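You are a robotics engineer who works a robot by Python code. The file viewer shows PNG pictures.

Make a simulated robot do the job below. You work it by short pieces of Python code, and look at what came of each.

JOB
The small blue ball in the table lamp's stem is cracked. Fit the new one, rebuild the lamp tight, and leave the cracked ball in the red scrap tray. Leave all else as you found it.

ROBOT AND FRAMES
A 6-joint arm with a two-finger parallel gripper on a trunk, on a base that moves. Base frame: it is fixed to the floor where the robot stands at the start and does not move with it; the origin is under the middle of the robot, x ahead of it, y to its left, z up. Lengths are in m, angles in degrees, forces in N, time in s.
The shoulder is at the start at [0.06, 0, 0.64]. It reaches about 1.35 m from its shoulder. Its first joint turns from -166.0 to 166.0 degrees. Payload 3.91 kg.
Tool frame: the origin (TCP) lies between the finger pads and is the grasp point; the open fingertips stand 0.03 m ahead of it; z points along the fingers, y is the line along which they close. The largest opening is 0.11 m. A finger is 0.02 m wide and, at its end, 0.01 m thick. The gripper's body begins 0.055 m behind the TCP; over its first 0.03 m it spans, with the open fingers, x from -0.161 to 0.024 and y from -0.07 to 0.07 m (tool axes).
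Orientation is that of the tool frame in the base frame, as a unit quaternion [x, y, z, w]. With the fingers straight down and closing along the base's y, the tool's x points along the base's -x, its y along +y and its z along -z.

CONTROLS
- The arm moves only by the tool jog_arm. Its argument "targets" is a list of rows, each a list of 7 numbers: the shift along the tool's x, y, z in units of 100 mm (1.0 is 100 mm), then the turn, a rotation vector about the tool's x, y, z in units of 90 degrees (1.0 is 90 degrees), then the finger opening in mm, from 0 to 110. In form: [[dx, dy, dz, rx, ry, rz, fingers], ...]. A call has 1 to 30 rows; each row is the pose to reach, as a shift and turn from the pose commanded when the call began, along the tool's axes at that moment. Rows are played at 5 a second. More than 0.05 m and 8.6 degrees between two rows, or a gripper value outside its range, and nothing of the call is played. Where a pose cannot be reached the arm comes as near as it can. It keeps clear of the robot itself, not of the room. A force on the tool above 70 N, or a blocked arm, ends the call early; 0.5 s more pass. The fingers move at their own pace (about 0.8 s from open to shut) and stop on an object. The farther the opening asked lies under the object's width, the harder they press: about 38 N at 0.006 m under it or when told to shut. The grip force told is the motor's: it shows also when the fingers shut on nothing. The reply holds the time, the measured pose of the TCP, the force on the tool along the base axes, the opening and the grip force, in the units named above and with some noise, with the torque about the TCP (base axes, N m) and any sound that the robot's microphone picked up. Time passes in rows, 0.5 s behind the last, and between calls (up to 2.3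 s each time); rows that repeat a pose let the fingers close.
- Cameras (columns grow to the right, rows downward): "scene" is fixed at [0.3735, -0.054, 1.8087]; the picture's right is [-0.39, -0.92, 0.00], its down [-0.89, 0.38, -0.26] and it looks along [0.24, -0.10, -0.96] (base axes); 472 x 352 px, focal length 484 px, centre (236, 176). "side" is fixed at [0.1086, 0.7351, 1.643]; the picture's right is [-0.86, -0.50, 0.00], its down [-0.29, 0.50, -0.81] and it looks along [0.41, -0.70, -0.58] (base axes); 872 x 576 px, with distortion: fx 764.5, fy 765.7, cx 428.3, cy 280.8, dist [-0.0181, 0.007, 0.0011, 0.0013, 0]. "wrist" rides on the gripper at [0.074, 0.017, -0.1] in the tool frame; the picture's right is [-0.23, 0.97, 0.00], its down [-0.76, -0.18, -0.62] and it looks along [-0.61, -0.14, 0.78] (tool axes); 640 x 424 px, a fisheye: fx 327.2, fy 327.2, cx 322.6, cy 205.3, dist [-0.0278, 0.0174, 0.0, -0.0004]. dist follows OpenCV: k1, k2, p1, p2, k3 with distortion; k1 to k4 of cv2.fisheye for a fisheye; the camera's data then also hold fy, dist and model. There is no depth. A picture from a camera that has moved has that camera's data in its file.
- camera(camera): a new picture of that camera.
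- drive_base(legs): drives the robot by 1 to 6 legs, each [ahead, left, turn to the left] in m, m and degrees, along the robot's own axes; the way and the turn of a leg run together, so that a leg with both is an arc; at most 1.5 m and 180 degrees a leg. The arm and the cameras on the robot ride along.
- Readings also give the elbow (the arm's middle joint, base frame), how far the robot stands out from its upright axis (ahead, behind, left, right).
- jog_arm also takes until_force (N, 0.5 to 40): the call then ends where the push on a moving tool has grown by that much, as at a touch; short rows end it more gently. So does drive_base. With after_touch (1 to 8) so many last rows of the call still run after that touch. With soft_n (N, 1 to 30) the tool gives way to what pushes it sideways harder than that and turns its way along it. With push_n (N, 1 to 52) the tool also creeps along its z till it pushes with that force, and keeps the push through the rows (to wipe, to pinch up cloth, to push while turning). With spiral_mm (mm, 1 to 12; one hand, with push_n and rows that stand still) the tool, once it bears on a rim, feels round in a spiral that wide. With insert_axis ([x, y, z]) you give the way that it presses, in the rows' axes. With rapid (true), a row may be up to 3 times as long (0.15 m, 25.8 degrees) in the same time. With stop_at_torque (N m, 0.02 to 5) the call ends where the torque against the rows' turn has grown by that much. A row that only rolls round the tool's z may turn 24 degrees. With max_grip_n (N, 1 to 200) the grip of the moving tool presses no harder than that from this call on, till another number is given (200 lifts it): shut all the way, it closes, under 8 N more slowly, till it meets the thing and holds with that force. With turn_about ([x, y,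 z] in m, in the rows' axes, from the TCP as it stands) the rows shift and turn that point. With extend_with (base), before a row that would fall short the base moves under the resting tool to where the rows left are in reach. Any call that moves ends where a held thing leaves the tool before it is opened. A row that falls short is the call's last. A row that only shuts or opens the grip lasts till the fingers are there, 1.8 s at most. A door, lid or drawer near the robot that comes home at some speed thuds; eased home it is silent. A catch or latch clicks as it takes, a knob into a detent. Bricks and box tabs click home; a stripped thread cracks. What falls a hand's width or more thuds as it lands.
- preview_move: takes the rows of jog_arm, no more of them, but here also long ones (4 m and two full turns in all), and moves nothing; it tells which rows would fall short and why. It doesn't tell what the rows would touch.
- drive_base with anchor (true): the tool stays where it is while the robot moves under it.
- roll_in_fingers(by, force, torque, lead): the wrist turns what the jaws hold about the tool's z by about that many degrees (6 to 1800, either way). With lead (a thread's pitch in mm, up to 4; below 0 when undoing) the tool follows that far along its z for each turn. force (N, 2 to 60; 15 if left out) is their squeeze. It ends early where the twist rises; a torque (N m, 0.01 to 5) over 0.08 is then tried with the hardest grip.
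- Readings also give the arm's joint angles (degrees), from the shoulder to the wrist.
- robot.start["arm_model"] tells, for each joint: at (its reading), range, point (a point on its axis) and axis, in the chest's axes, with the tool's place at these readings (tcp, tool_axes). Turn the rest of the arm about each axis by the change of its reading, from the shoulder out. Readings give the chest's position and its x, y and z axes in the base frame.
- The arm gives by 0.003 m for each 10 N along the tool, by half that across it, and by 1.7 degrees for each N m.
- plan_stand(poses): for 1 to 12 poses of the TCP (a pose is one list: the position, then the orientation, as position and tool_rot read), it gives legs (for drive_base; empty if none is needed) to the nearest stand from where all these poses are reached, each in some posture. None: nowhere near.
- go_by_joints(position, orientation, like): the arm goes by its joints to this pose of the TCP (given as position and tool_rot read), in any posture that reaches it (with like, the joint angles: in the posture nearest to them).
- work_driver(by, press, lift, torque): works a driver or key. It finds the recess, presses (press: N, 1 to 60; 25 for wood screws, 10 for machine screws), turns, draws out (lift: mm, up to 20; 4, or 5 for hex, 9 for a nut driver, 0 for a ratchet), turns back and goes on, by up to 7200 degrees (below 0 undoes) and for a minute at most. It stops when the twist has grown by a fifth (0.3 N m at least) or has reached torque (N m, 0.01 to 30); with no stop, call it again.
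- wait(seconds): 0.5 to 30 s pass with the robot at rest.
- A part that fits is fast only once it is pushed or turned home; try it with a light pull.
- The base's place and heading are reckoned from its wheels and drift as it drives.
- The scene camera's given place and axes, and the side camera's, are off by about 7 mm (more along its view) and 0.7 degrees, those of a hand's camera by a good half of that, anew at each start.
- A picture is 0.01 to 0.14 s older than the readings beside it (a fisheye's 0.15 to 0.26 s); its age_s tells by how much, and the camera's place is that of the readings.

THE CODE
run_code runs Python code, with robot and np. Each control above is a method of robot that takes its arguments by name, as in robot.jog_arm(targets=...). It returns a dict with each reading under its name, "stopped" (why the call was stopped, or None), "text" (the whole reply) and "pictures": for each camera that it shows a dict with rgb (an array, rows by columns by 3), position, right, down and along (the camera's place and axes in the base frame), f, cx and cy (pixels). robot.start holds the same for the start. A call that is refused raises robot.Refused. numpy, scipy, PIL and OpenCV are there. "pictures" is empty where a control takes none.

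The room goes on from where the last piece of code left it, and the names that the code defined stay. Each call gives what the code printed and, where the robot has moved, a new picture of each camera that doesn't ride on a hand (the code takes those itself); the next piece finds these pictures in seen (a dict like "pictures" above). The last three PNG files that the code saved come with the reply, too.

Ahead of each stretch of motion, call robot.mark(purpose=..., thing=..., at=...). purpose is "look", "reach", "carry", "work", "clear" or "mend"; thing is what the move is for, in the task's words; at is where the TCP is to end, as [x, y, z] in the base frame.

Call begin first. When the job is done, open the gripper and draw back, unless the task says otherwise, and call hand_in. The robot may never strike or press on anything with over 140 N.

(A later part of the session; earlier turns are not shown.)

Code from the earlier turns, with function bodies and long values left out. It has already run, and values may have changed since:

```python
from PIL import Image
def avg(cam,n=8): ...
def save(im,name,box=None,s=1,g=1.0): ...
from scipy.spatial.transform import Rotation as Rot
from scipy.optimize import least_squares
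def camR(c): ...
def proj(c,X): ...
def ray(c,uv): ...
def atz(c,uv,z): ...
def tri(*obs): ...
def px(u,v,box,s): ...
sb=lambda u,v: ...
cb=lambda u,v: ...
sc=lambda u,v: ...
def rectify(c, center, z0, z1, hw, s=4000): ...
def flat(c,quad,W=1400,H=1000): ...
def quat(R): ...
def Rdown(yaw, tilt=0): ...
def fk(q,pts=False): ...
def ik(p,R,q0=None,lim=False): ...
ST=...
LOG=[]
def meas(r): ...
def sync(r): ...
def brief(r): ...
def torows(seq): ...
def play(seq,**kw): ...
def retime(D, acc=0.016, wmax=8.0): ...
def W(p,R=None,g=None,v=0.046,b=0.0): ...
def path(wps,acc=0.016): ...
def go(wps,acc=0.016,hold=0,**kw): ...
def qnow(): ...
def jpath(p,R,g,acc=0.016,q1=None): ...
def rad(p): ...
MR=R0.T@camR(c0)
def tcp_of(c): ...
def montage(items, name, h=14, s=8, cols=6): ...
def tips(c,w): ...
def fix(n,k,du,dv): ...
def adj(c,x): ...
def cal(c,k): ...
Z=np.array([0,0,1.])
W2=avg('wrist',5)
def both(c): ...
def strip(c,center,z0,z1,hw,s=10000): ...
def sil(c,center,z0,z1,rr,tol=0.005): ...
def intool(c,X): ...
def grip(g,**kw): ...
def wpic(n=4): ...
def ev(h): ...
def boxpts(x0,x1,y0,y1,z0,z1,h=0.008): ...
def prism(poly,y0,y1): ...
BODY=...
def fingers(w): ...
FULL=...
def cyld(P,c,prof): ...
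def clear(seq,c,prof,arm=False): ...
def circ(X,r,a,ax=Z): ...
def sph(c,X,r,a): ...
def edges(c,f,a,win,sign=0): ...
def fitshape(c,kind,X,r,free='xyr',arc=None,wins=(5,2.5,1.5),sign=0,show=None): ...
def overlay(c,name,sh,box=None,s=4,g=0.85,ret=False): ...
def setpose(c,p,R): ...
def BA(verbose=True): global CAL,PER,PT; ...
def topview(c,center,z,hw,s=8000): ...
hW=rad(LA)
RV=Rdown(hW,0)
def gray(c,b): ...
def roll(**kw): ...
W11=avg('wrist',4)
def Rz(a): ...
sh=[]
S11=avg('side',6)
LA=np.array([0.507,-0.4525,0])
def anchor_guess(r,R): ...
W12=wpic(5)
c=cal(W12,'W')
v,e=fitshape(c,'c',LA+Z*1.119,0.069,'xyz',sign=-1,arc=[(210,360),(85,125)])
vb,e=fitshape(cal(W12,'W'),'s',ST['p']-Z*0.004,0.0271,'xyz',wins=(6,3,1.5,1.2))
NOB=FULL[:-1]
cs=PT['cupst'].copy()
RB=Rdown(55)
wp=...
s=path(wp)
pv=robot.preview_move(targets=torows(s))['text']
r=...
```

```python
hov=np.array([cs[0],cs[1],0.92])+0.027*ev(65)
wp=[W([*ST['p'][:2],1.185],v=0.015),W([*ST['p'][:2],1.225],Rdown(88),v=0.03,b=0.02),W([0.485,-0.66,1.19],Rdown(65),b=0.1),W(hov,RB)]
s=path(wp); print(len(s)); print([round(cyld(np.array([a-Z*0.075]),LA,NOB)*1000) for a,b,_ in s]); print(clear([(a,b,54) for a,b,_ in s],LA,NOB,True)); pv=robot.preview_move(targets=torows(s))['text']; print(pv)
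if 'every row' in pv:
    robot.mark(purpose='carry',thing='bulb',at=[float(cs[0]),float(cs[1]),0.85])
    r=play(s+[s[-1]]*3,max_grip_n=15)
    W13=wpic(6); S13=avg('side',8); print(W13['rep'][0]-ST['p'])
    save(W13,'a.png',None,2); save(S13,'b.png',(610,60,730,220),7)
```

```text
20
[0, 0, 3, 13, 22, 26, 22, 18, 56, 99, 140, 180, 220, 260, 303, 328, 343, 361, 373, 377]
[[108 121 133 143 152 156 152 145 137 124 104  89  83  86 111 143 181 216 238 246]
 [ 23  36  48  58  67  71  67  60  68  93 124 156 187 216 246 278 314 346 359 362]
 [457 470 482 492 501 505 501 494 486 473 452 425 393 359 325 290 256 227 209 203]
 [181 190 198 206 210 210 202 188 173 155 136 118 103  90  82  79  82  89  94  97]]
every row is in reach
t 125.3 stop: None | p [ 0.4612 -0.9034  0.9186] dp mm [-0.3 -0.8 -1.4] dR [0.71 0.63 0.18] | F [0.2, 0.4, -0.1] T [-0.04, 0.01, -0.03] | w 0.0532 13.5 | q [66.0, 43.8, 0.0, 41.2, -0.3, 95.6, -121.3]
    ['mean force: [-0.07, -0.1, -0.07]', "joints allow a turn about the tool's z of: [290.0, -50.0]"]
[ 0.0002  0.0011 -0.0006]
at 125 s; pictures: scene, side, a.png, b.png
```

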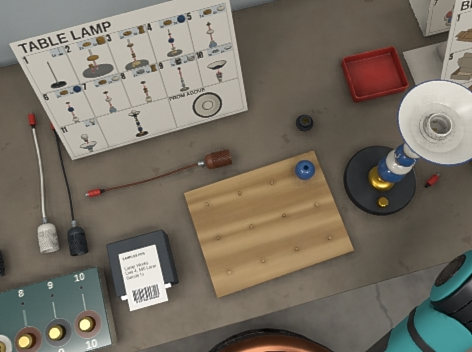

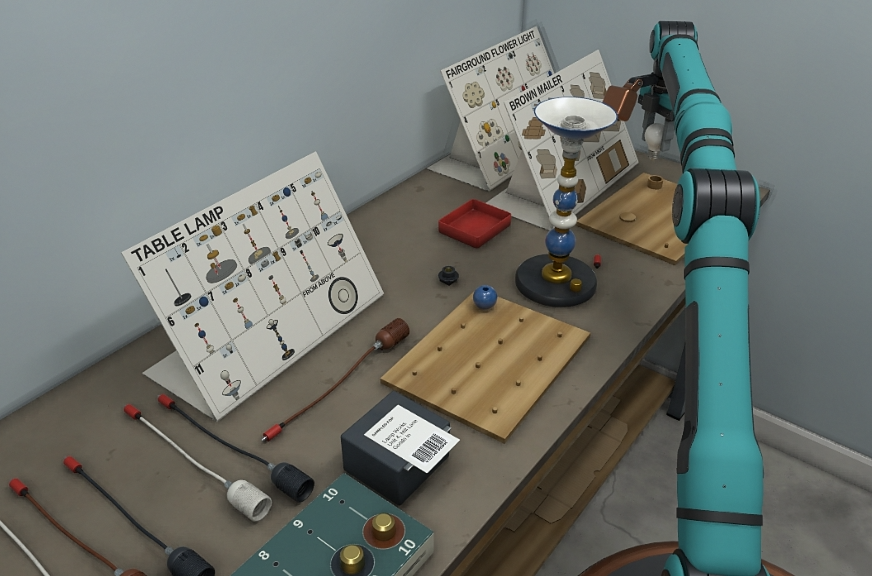

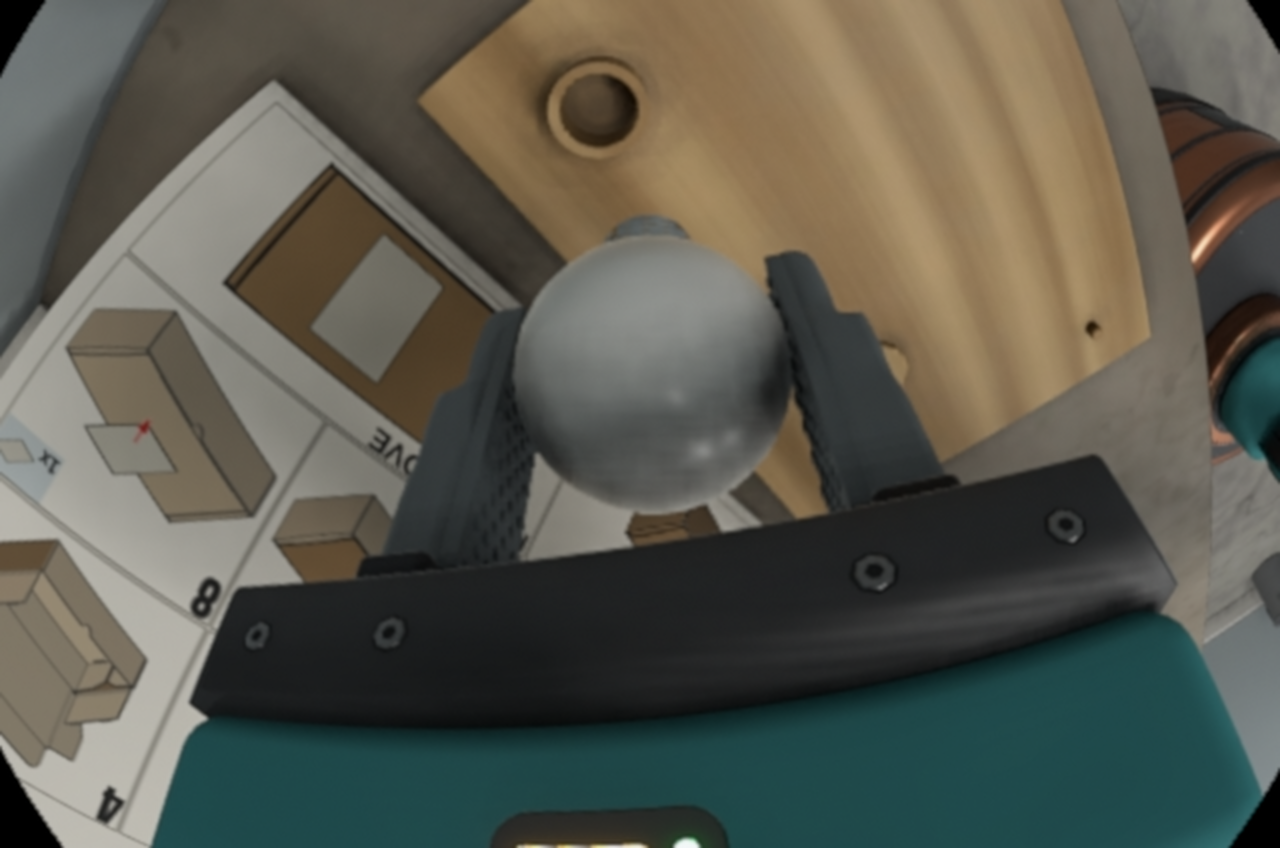

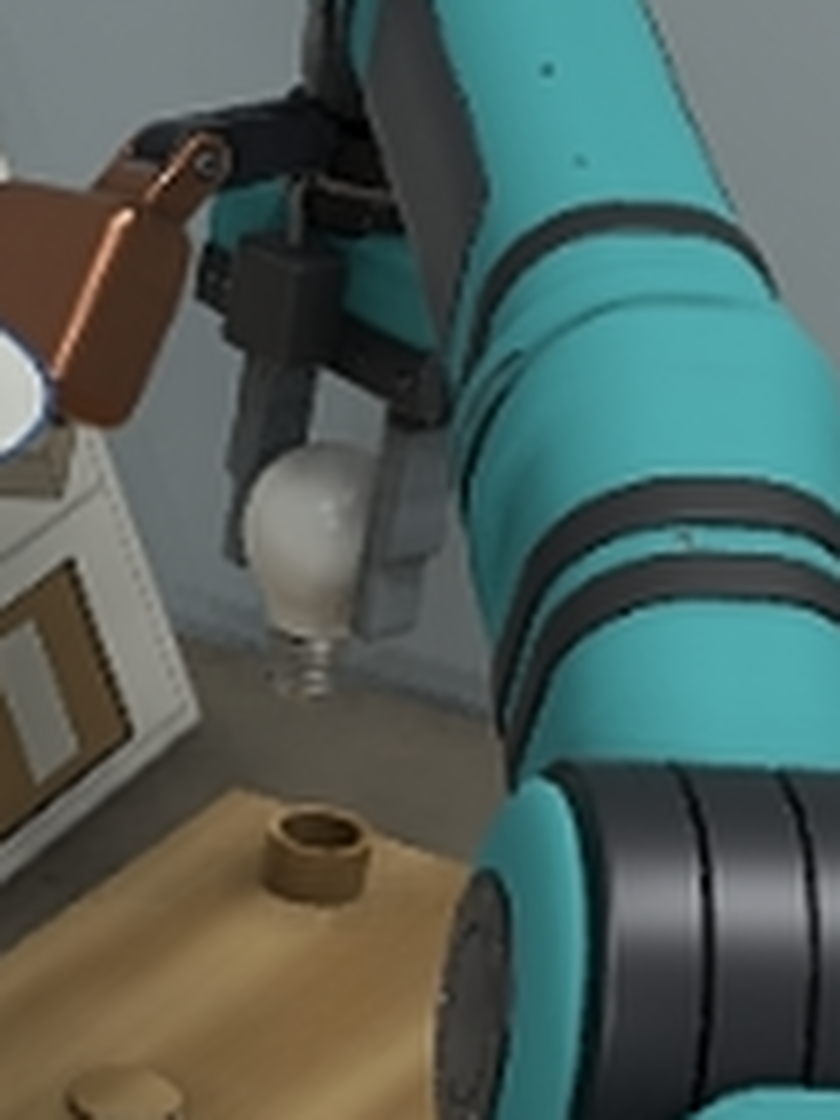

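```python
def resync(r=None,c=None):
    r=r or ST['last']; c=c or robot.camera(camera='wrist')['pictures']['wrist']
    a,A=meas(r); b,B=c['rep'] if 'rep' in c else tcp_of(c)
    ST['p']=(a+b)/2; ST['R']=Rot.from_matrix([A,B]).mean().as_matrix()
    print('resync',ST['p'],'diff',np.round((a-b)*1000,1),'lean',np.round(np.degrees(ST['R'][:2,2]),2),'head',round(np.degrees(np.arctan2(-ST['R'][1,0],-ST['R'][0,0])),1))
resync(r,W13); setpose(W13,ST['p'],ST['R']); c=cal(W13,'W'); sh=[]
g=atz(c,(298.5,54.5),0.7915)
vi,e=fitshape(c,'c',g,0.0145,'xyr',sign=1,show=sh,wins=(3,1.5)); print('inner',vi,e)
vo,e=fitshape(c,'c',g,0.018,'xyr',sign=-1,show=sh,wins=(2,1.5)); print('outer',vo,e)
cS=cal(S13,'S'); print(tri((c,proj(c,vi[:3])),(cS,px(319,828,(610,60),7))))
vb,e=fitshape(c,'s',ST['p']-Z*0.0046,0.0271,'xyz',wins=(4,2,1.2),show=sh); print(vb,e,intool(W13,vb[:3]))
for dz in (0.055,0.065):
    sh.append((proj(c,circ(vb[:3]-Z*dz,0.013,np.linspace(0,6.28,60))),None))
overlay(c,'a.png',sh,box=(240,15,410,180),s=7)
Image.fromarray(rectify(cS,vb[:2],0.76,0.96,0.05,5000)).save('b.png')
S13b=S13; C13=avg('scene',8)
a=rectify(cS,LA[:2],1.02,1.16,0.08,5000); b=topview(cal(C13,'C'),LA,1.106,0.04375,8000)
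Image.fromarray(np.hstack([a[:700],b[:700]])).save('c.png')
```

```text
resync [ 0.4614 -0.9024  0.919 ] diff [-0.5 -1.9 -0.8] lean [-0.6   0.74] head 55.2
inner [ 0.4516 -0.9319  0.7915  0.0136] 0.1
outer [ 0.4517 -0.932   0.7915  0.0176] 0.1
(array([ 0.4518, -0.9318,  0.7903]), array([0., 0.]))
[ 0.4601 -0.9036  0.9142  0.0271] 0.22 [0.0018 0.0004 0.0048]
at 125 s; pictures: a.png, b.png, c.png
```

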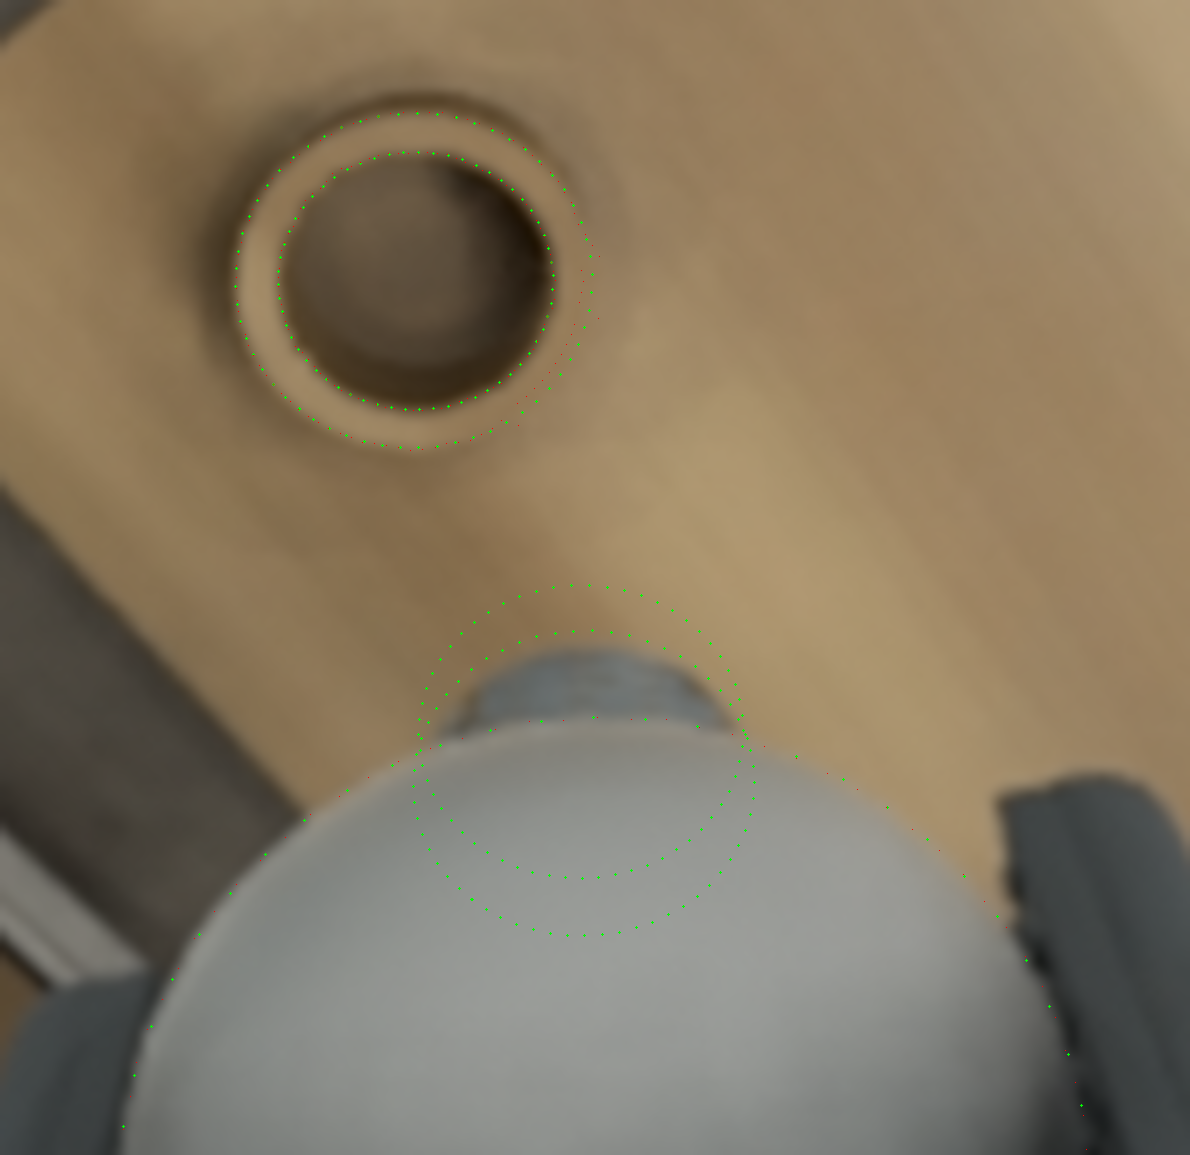

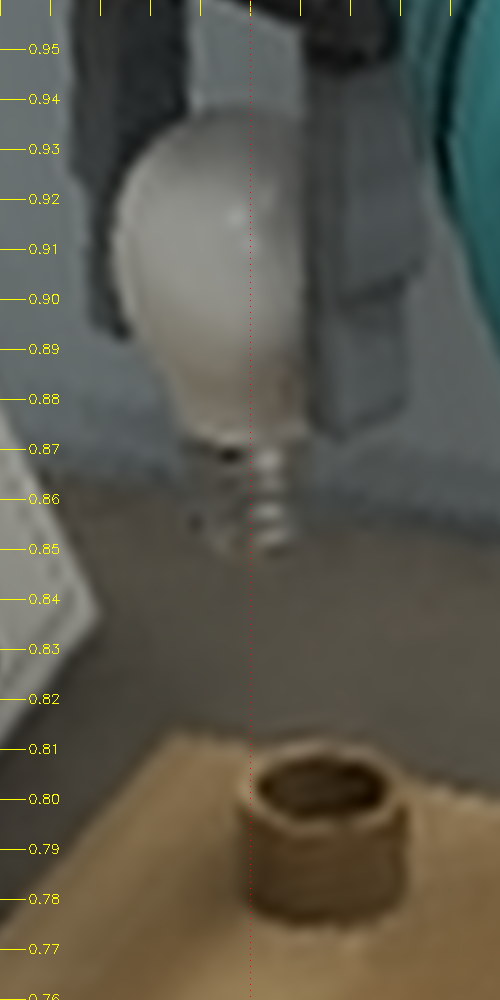

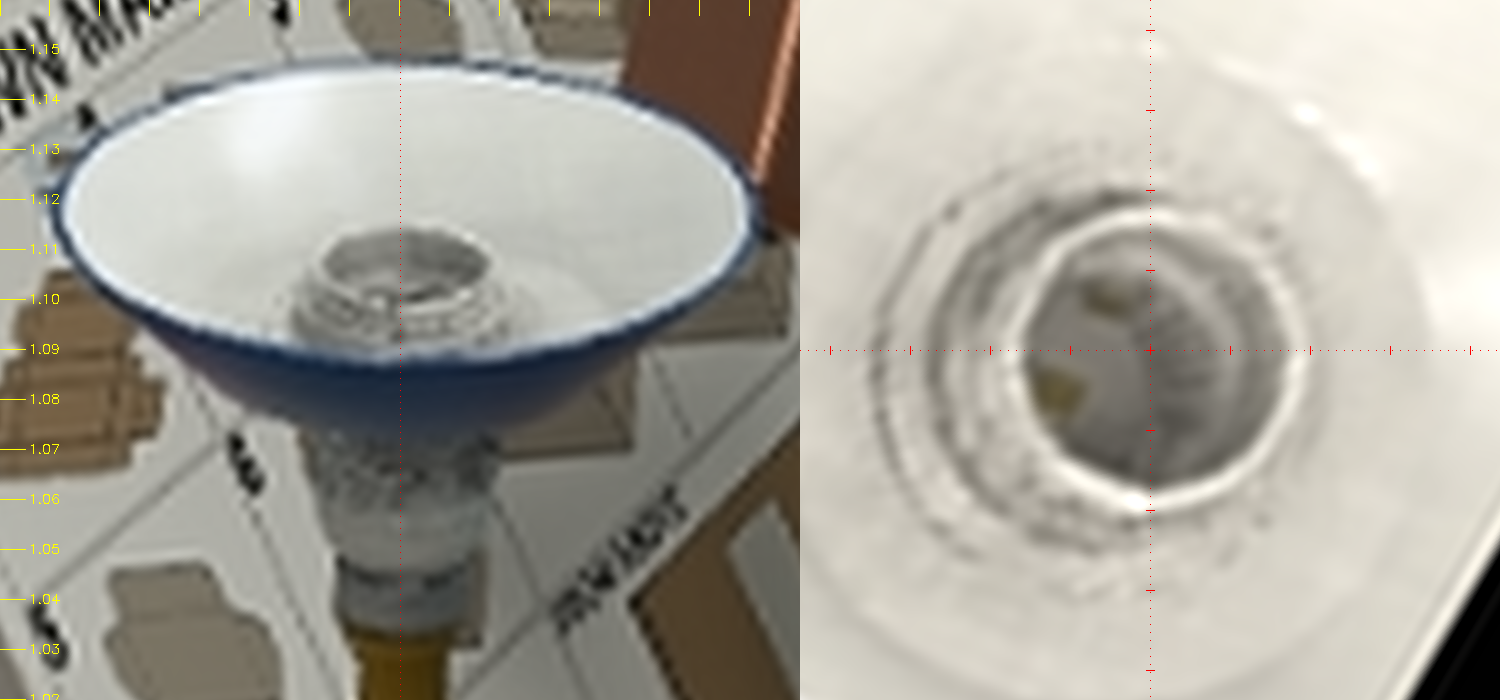

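```python
CS=np.array([0.4517,-0.9320,0]); b_t=np.array([0.0018,0.0004,0.0048])
capoff=ST['R']@b_t+np.array([-0.0005,-0.0002,0]); capoff[2]=0
pb=CS-capoff
robot.mark(purpose='carry',thing='bulb',at=(pb+Z*0.838).tolist())
r=go([W(pb+Z*0.885,b=0.015,v=0.03),W(pb+Z*0.863,v=0.015)])
r=go([W(pb+Z*0.834,v=0.005)],until_force=3)
W14=avg('wrist',4); S14=avg('side',6)
save(W14,'a.png',(200,30,450,280),4); save(S14,'b.png',(620,110,700,210),9)
```

```text
t 126.8 stop: None | p [ 0.4528 -0.9306  0.8608] dp mm [-0.8  0.  -2.2] dR [-0.03  0.03 -0.01] | F [0.3, 0.4, -0.3] T [0.02, -0.02, -0.02] | w 0.0532 13.5 | q [67.1, 46.4, 0.0, 42.3, -0.3, 91.9, -122.3]
    ["joints allow a turn about the tool's z of: [290.0, -50.0]"]
t 128.8 stop: stopped in row 7: the force on the tool changed by as much as was asked; the commanded pose now lies on the row's line, as far along as the tool got | p [ 0.453  -0.9294  0.8376] dp mm [-0.6  1.2  3.6] dR [-0.09  0.13 -0.01] | F [-1.5, -1.2, 0.1] T [-0.05, 0.05, -0.01] | w 0.0532 13.3 | q [67.0, 45.9, 0.0, 45.8, -0.4, 88.9, -122.3]
    ["joints allow a turn about the tool's z of: [290.0, -50.0]", "stopped in row 7: the force on the tool changed by as much as was asked; the commanded pose now lies on the row's line, as far along as the tool got"]
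at 129 s; pictures: scene, side, a.png, b.png
```

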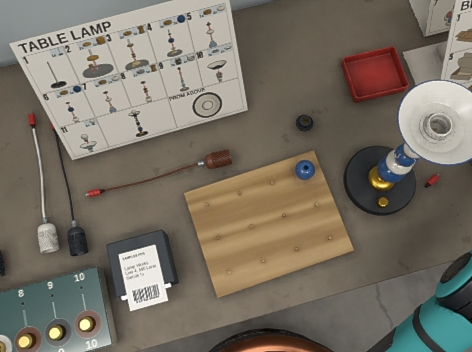

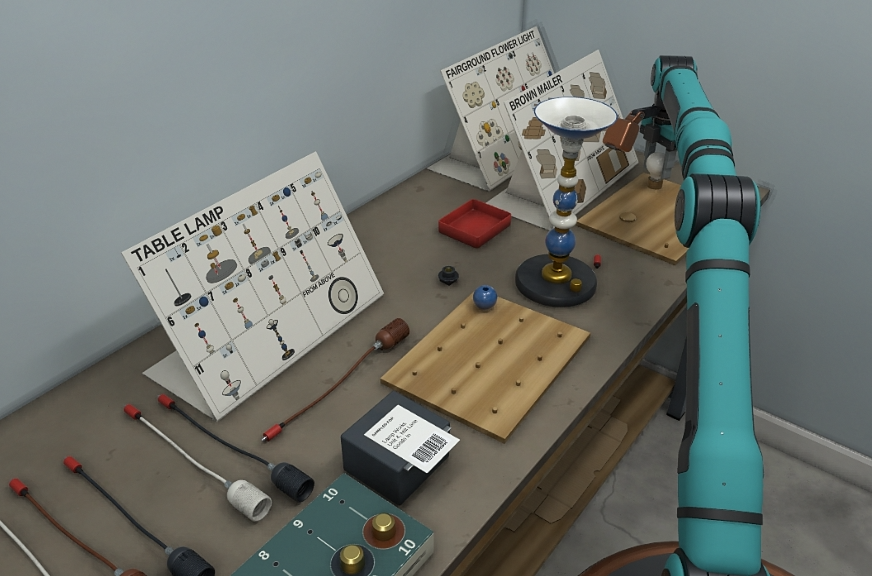

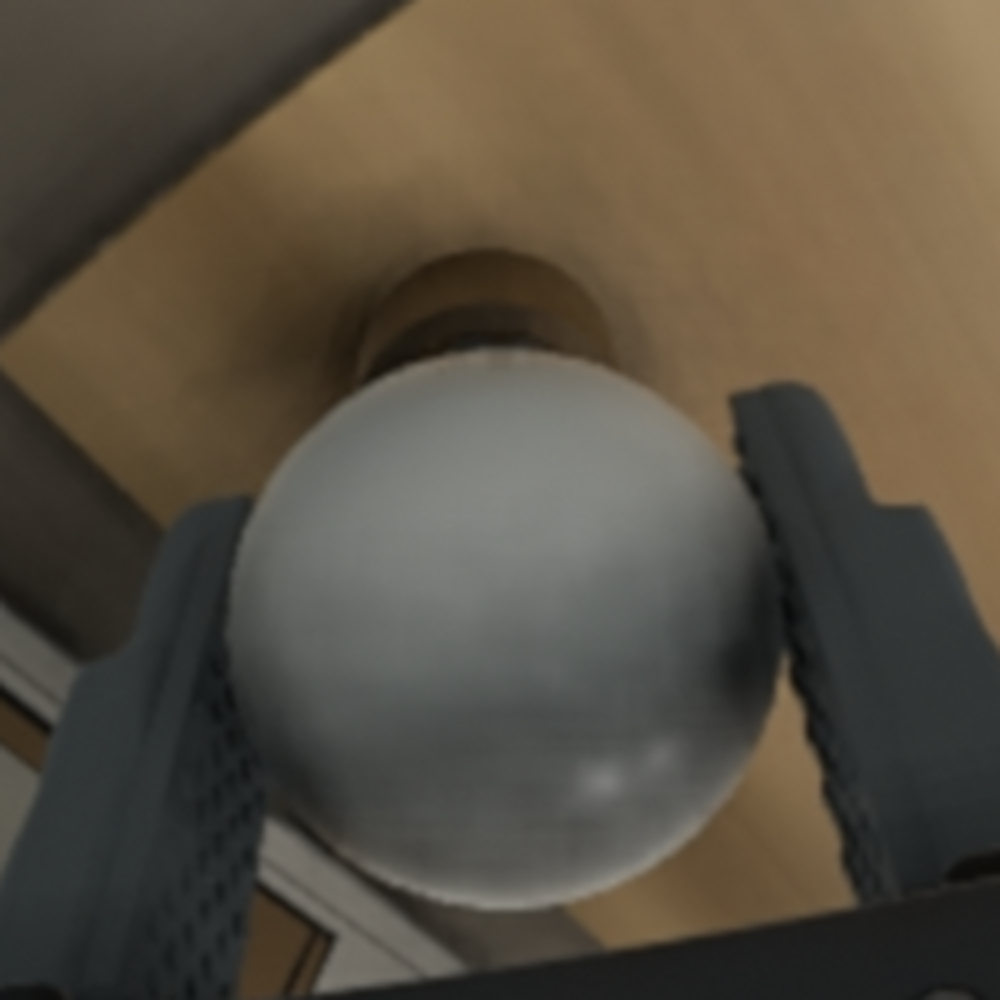

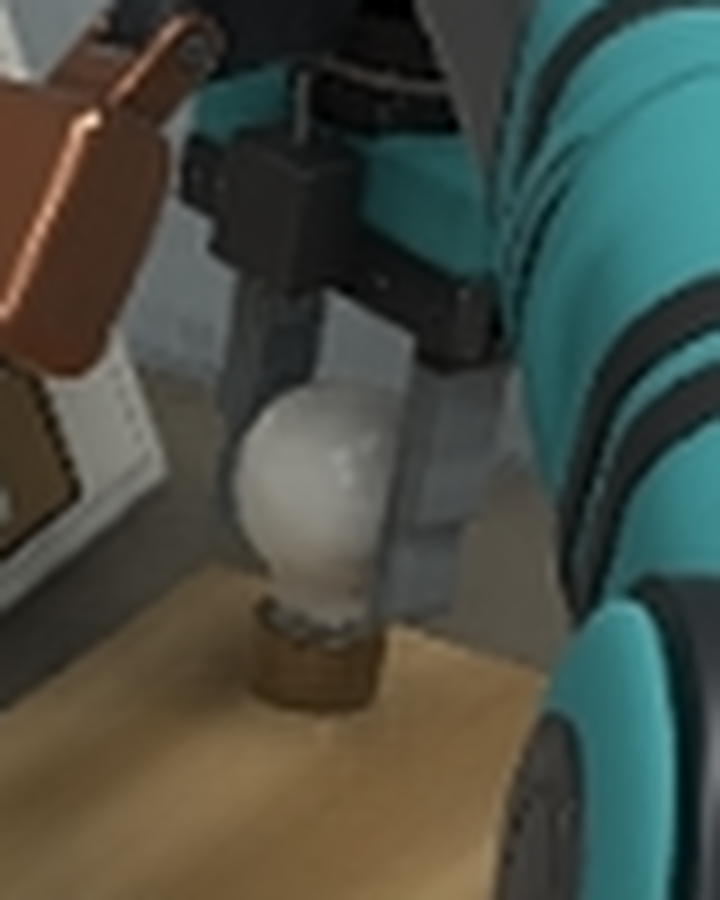

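```python
ST['p']=pb+Z*0.8388; ST['R']=W13['right'][:,None]*0+camR(W13)@MR.T
BULB_ST=dict(p=ST['p'].copy(),R=ST['R'].copy())
def play(seq,**kw):
    rows=[[float(x) for x in r] for r in torows(seq)]; a=ST['p'].copy()
    r=robot.jog_arm(targets=rows,**kw)
    ST['g']=seq[-1][2]; ST['last']=r; ST['p'],ST['R']=seq[-1][0].copy(),seq[-1][1].copy(); brief(r)
    if r['stopped']:
        m=meas(r)[0]; P=[a]+[x[0] for x in seq]; best=(9,None,None)
        for i in range(len(seq)):
            d=P[i+1]-P[i]; u=np.clip((m-P[i])@d/max(d@d,1e-12),0,1); x=P[i]+u*d
            if np.linalg.norm(x-m)<best[0]: best=(np.linalg.norm(x-m),x,seq[i][1])
        ST['p'],ST['R']=best[1],best[2].copy()
    LOG.append({k:v for k,v in r.items() if k!='pictures'})
    return r
robot.mark(purpose='clear',thing='bulb',at=(pb+Z*0.9).tolist())
r=grip(72)
RS=Rdown(hW-50)
wp=[W(pb+Z*0.915,v=0.035,b=0.02),W([0.485,-0.68,1.19],Rdown(-30),g=56,b=0.1),W(LA+Z*1.20,RS,b=0.03),W(LA+Z*1.165,v=0.02)]
s=path(wp); print(len(s)); print(clear(s,LA,NOB,True)); print(clear(s,CS,[(0.77,0.862,0.027)])[:2]); pv=robot.preview_move(targets=torows(s))['text']; print(pv)
print([round(float((a+BODY@b.T)@np.array([0.124,0.9923,0]) .T.min() if False else ((a+BODY@b.T)@np.array([0.124,0.9923,0])).min()),3) for a,b,_ in s])
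print(np.array([ (a+b@np.array([-.15,0,-.06])) for a,b,_ in s]))
```

```text
t 129.4 stop: None | p [ 0.4536 -0.9288  0.839 ] dp mm [-0.   1.8  0.2] dR [ 0.02  0.19 -0.01] | F [0.8, 0.1, 0.1] T [-0.03, 0.0, -0.04] | w 0.0723 0.2 | q [67.0, 45.9, 0.0, 45.7, -0.4, 89.0, -122.2]
    ['mean force: [-0.58, -0.45, 0.06]', "joints allow a turn about the tool's z of: [290.0, -50.0]"]
26
[[283 292 280 269 258 247 237 233 231 206 185 168 153 140 133 129 128 128 129 130 131 132 132 125 107  99]
 [372 376 381 382 374 350 317 287 258 233 209 186 162 139 118  99  80  63  50  45  46  47  47  40  22  14]
 [129 152 181 201 216 236 262 288 314 339 365 391 416 436 451 463 471 476 478 479 480 481 481 474 456 448]
 [117 116 116 112 104  96  88  83  82  84  89  96 106 117 128 140 151 161 170 177 184 190 194 192 180 174]]
[[ 39  63  91 112 127 147 172 198 224 251 281 312 342 368 392 414 426 435 444 454 468 483 494 497 486 480]
 [  8   8  11  27  42  62  87 115 146 177 211 245 277 307 334 359 383 406 429 453 479 503 521 531 527 523]]
every row is in reach
[-0.958, -0.958, -0.958, -0.95, -0.935, -0.911, -0.878, -0.856, -0.835, -0.812, -0.787, -0.761, -0.738, -0.715, -0.708, -0.701, -0.691, -0.678, -0.661, -0.642, -0.619, -0.595, -0.576, -0.56, -0.553, -0.553]
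[[ 0.5399 -0.8082  0.9075]
 [ 0.5399 -0.8082  0.9313]
 [ 0.54   -0.8082  0.9595]
 [ 0.545  -0.8053  0.9802]
 [ 0.5546 -0.8001  0.9951]
 [ 0.5682 -0.7932  1.0146]
 [ 0.5841 -0.786   1.04  ]
 [ 0.5977 -0.7803  1.0656]
 [ 0.6088 -0.776   1.0912]
 [ 0.6171 -0.7726  1.1169]
 [ 0.6226 -0.7697  1.1426]
 [ 0.6252 -0.767   1.1683]
 [ 0.625  -0.7639  1.1928]
 [ 0.6218 -0.7593  1.2126]
 [ 0.6159 -0.7529  1.2281]
 [ 0.6075 -0.7445  1.2397]
 [ 0.5966 -0.7337  1.2478]
 [ 0.5837 -0.7204  1.2527]
 [ 0.569  -0.7042  1.2547]
 [ 0.5528 -0.6854  1.2559]
 [ 0.5356 -0.6639  1.2571]
 [ 0.5187 -0.641   1.2583]
 [ 0.5068 -0.6236  1.2583]
 [ 0.4971 -0.6085  1.2509]
 [ 0.4931 -0.6019  1.2329]
 [ 0.493  -0.6018  1.225 ]]
at 130 s; pictures: scene, side
```

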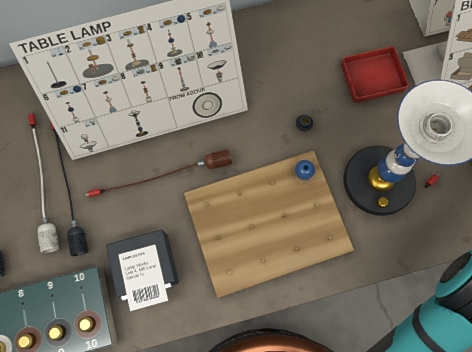

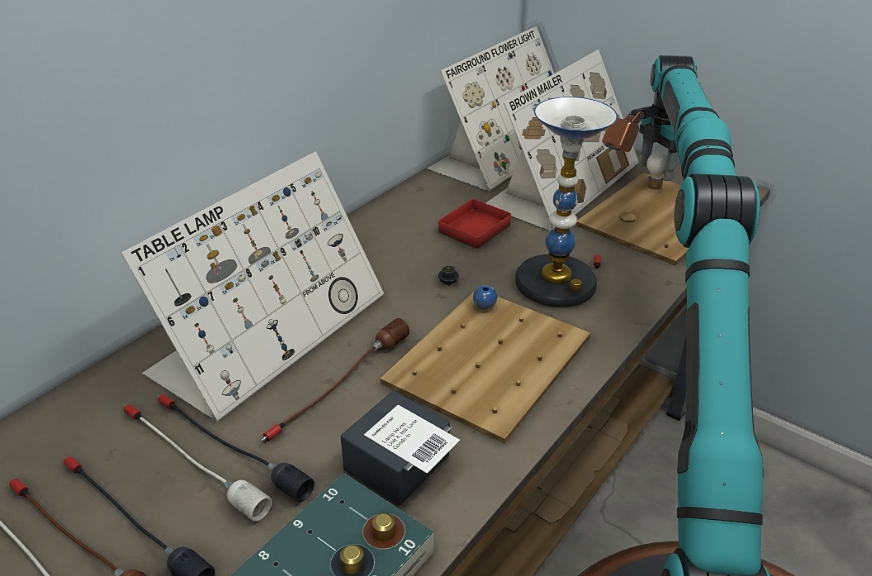

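```python
robot.mark(purpose='reach',thing='lamp socket with shade',at=(LA+Z*1.13).tolist())
r=play(s+[s[-1]]*3)
W15=wpic(8); S15=avg('side',8); print(W15['rep'][0]-ST['p']); c=cal(W15,'W'); sh=[]
v,e=fitshape(c,'c',LA+Z*1.119,0.069,'xyz',sign=-1,show=sh); print(v,e)
overlay(c,'a.png',sh,box=(130,0,520,300),s=3)
save(W15,'b.png',(245,50,405,190),8)
```

```text
t 135.5 stop: None | p [ 0.5056 -0.4506  1.163 ] dp mm [-1.4  1.9 -2. ] dR [-0.23  0.25  0.25] | F [0.7, -0.5, 0.6] T [-0.02, -0.02, 0.0] | w 0.0563 0.1 | q [45.2, 5.3, 0.0, 74.2, -0.2, 100.4, 49.8]
    ['mean force: [0.15, 0.05, -0.32]', "joints allow a turn about the tool's z of: [120.0, -220.0]"]
[0.0002 0.0014 0.0001]
[ 0.5073 -0.4546  1.1211  0.069 ] 0.11
at 136 s; pictures: scene, side, a.png, b.png
```

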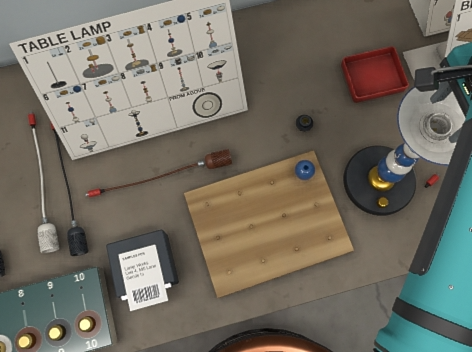

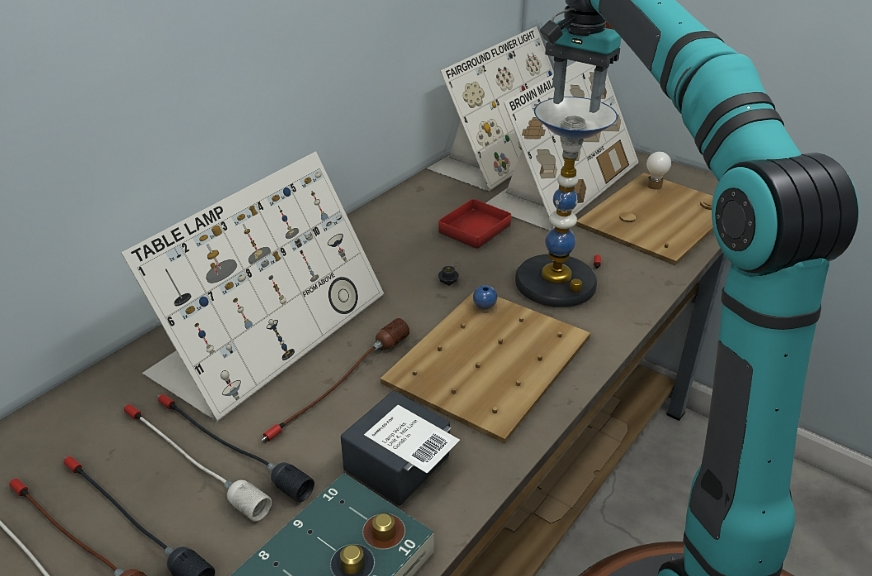

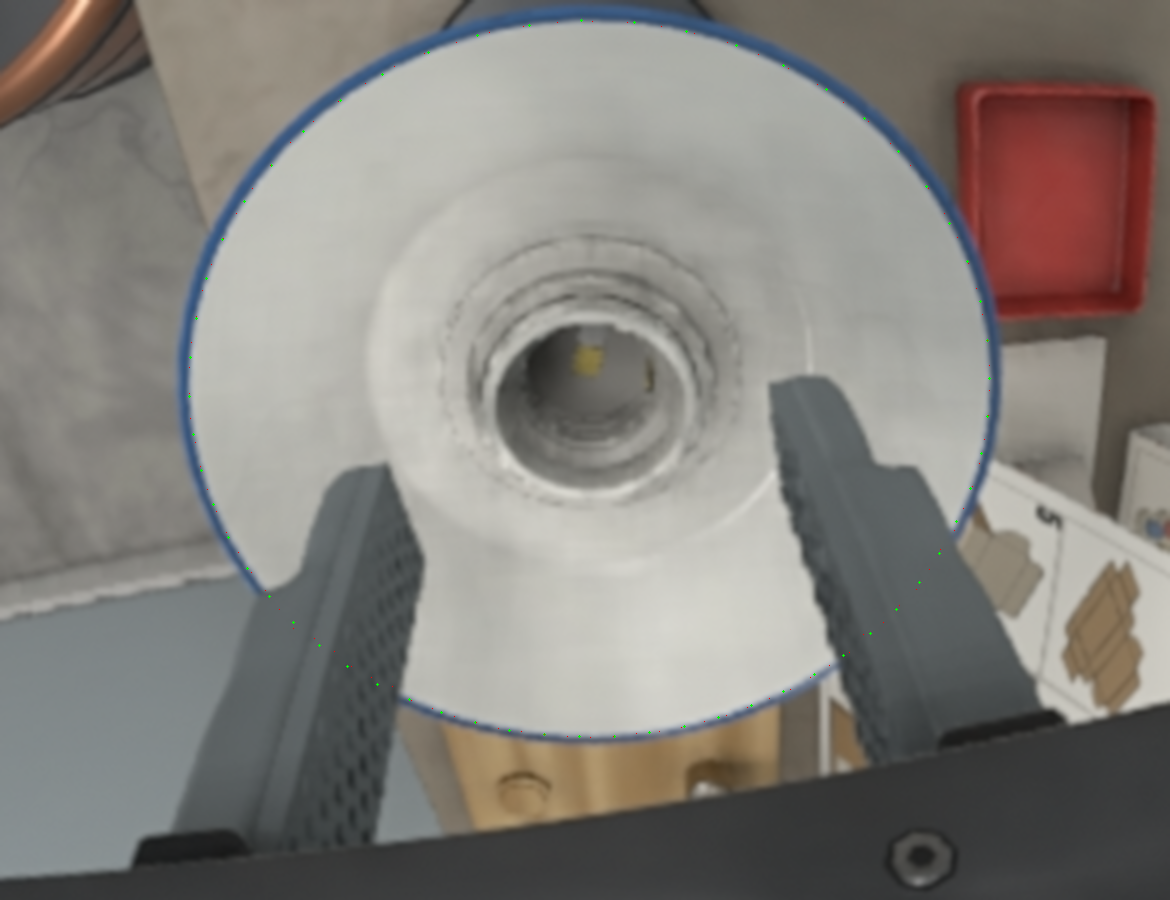

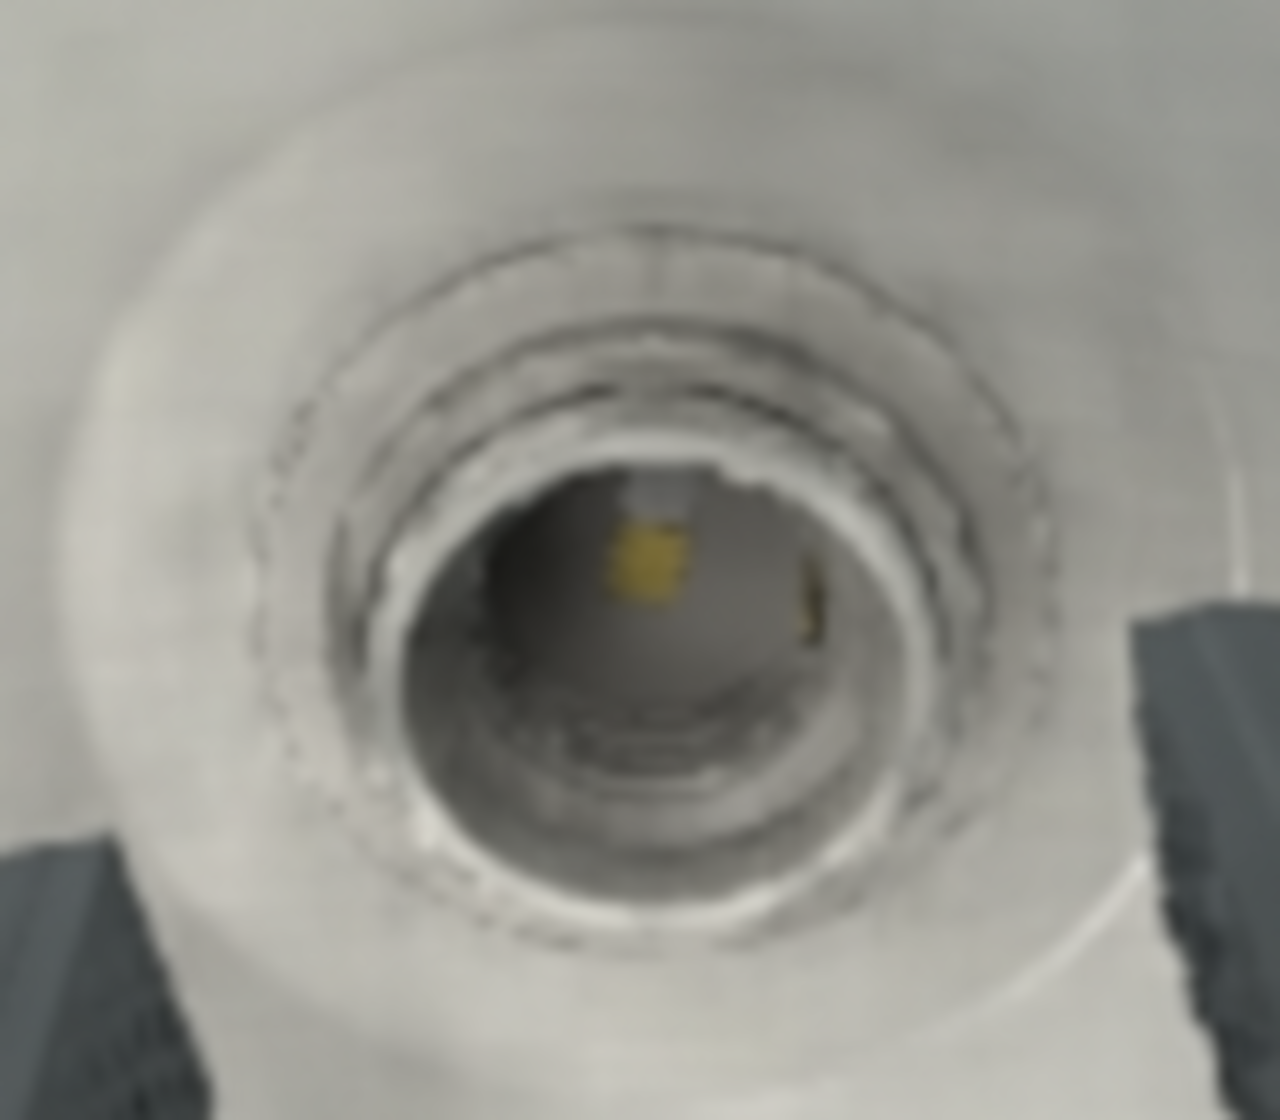

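```python
ST['p']=ST['p']-(v[:3]-(LA+Z*1.119)); ST['R']=Rot.from_rotvec(np.radians([-0.15,0.15,0.2])).as_matrix()@ST['R']; setpose(W15,ST['p'],ST['R']); c=cal(W15,'W')
v,e=fitshape(c,'c',LA+Z*1.119,0.069,'xyz',sign=-1); ST['p']=ST['p']-(v[:3]-(LA+Z*1.119)); setpose(W15,ST['p'],ST['R']); c=cal(W15,'W'); print(ST['p'])
def circ_from(c,pts,xy):
    def res(x): return [np.linalg.norm(atz(c,p,x[0])[:2]-xy[:2])-x[1] for p in pts]
    s=least_squares(res,[1.1,0.02]); return s.x,np.round(s.fun*1000,1)
q=lambda u,v: px(u,v,(245,50),8)
for n,pts in dict(inner=[(402,690),(905,670),(655,461),(650,903)],outer=[(372,680),(938,670),(655,430),(650,930)],collar_in=[(367,650),(948,640),(660,385)],collar_out=[(330,600),(990,590),(655,325)],collar_top=[(345,610),(978,600),(655,340)],flange=[(256,580),(1050,560),(655,230),(640,950)],floor=[(60,560),(1240,560),(655,15),(650,1090)]).items():
    print(n,circ_from(c,[q(*p) for p in pts],LA))
print(fitshape(c,'c',LA+Z*1.107,0.0165,'xyr',sign=1,wins=(2.5,1.5)))
Image.fromarray(rectify(cal(S15,'S'),LA[:2],1.075,1.145,0.05,12000)).save('a.png')
save(W2,'b.png',(290,110,400,230),9,0.6)
```

```text
[ 0.5069 -0.4503  1.1628]
inner (array([1.1064, 0.0166]), array([ 0.1,  0. , -0.1, -0.1]))
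outer (array([1.1065, 0.0188]), array([-0. ,  0.1, -0. , -0. ]))
collar_in (array([1.101 , 0.0198]), array([-0.3,  0.3,  0. ]))
collar_out (array([1.098, 0.023]), array([-0.6,  0.5,  0. ]))
collar_top (array([1.0982, 0.022 ]), array([-0.7,  0.6,  0. ]))
flange (array([1.0939, 0.0283]), array([-0.3,  0. ,  0.1,  0.1]))
floor (array([1.0919, 0.0427]), array([-0.2, -0.3,  0.2,  0.2]))
(array([ 0.507 , -0.4523,  1.107 ,  0.0167]), 0.11)
at 136 s; pictures: a.png, b.png
```

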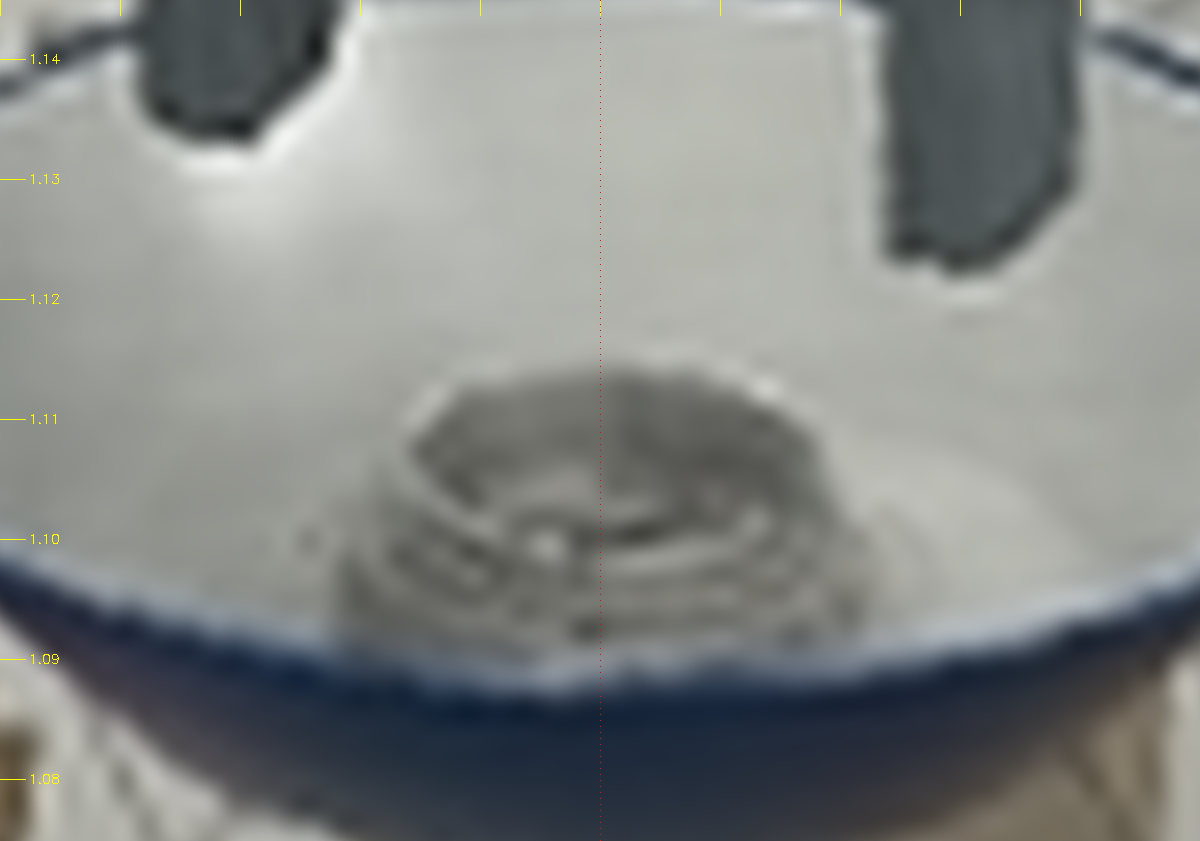

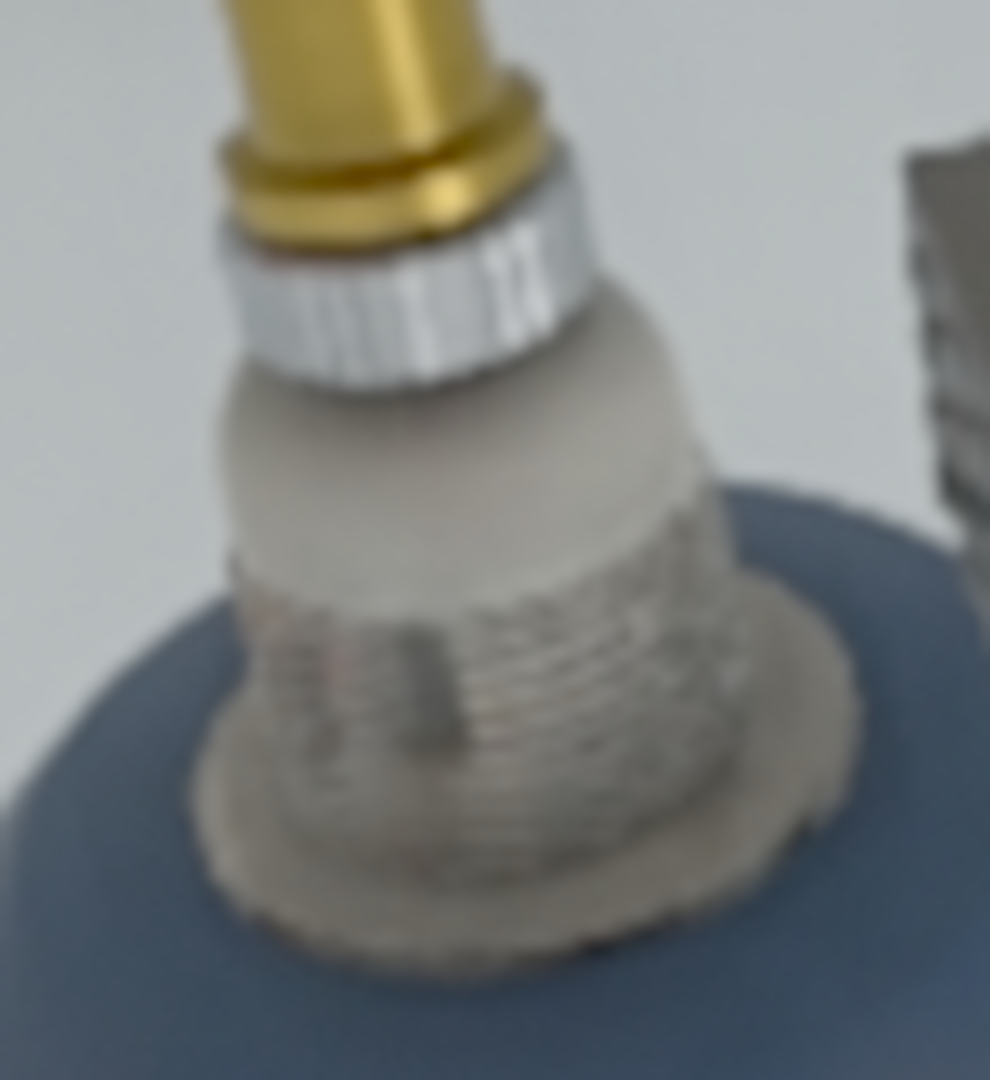

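```python
robot.mark(purpose='reach',thing='lamp socket with shade',at=(LA+Z*1.1318).tolist())
r=go([W(LA+Z*1.148,RS,g=52,b=0.008,v=0.015),W(LA+Z*1.1318,v=0.008)])
r=grip(0,max_grip_n=200)
W16=wpic(4); save(W16,'a.png',(220,70,430,260),5)
if 0.034<r['gripper_width']<0.0415:
    robot.mark(purpose='work',thing='lamp socket with shade',at=(LA+Z*1.1318).tolist())
    Rb=ST['R'].copy()
    for a in (-2,-6):
        r=play([(ST['p'],Rb@Rz(a),0)],stop_at_torque=0.9)
        if r['stopped']: break
```

```text
t 136.8 stop: None | p [ 0.5068 -0.4521  1.133 ] dp mm [-0.2  0.4  1.2] dR [-0.07  0.25 -0.24] | F [0.5, -0.4, 0.0] T [0.04, -0.03, 0.02] | w 0.0528 0.1 | q [45.3, 4.7, 0.0, 78.2, -0.2, 97.0, 50.3]
    ["joints allow a turn about the tool's z of: [120.0, -220.0]"]
t 137.8 stop: None | p [ 0.5069 -0.4524  1.1331] dp mm [-0.1  0.1  1.3] dR [-0.02 -0.32 -0.07] | F [1.3, -1.6, 1.5] T [-0.09, -0.14, 0.01] | w 0.0368 37.4 | q [45.5, 4.6, 0.0, 78.3, 0.3, 96.6, 50.1]
    ['mean force: [0.94, -0.49, 1.33]', "joints allow a turn about the tool's z of: [120.0, -220.0]"]
t 138.4 stop: None | p [ 0.507  -0.4526  1.1331] dp mm [ 0.  -0.1  1.3] dR [ 0.32 -0.17 -0.37] | F [3.3, -0.2, 1.8] T [-0.07, -0.19, -0.14] | w 0.0368 37.9 | q [45.5, 4.7, 0.0, 78.2, 0.3, 96.9, 48.4]
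    ["joints allow a turn about the tool's z of: [120.0, -220.0]"]
t 139.1 stop: None | p [ 0.5068 -0.4525  1.1331] dp mm [-0.2  0.   1.3] dR [ 0.08 -0.4  -0.73] | F [1.4, -0.9, 1.7] T [-0.1, -0.13, -0.17] | w 0.0368 37.5 | q [45.5, 4.6, 0.0, 78.3, 0.4, 96.7, 44.6]
    ["joints allow a turn about the tool's z of: [120.0, -210.0]"]
at 139 s; pictures: scene, side, a.png
```

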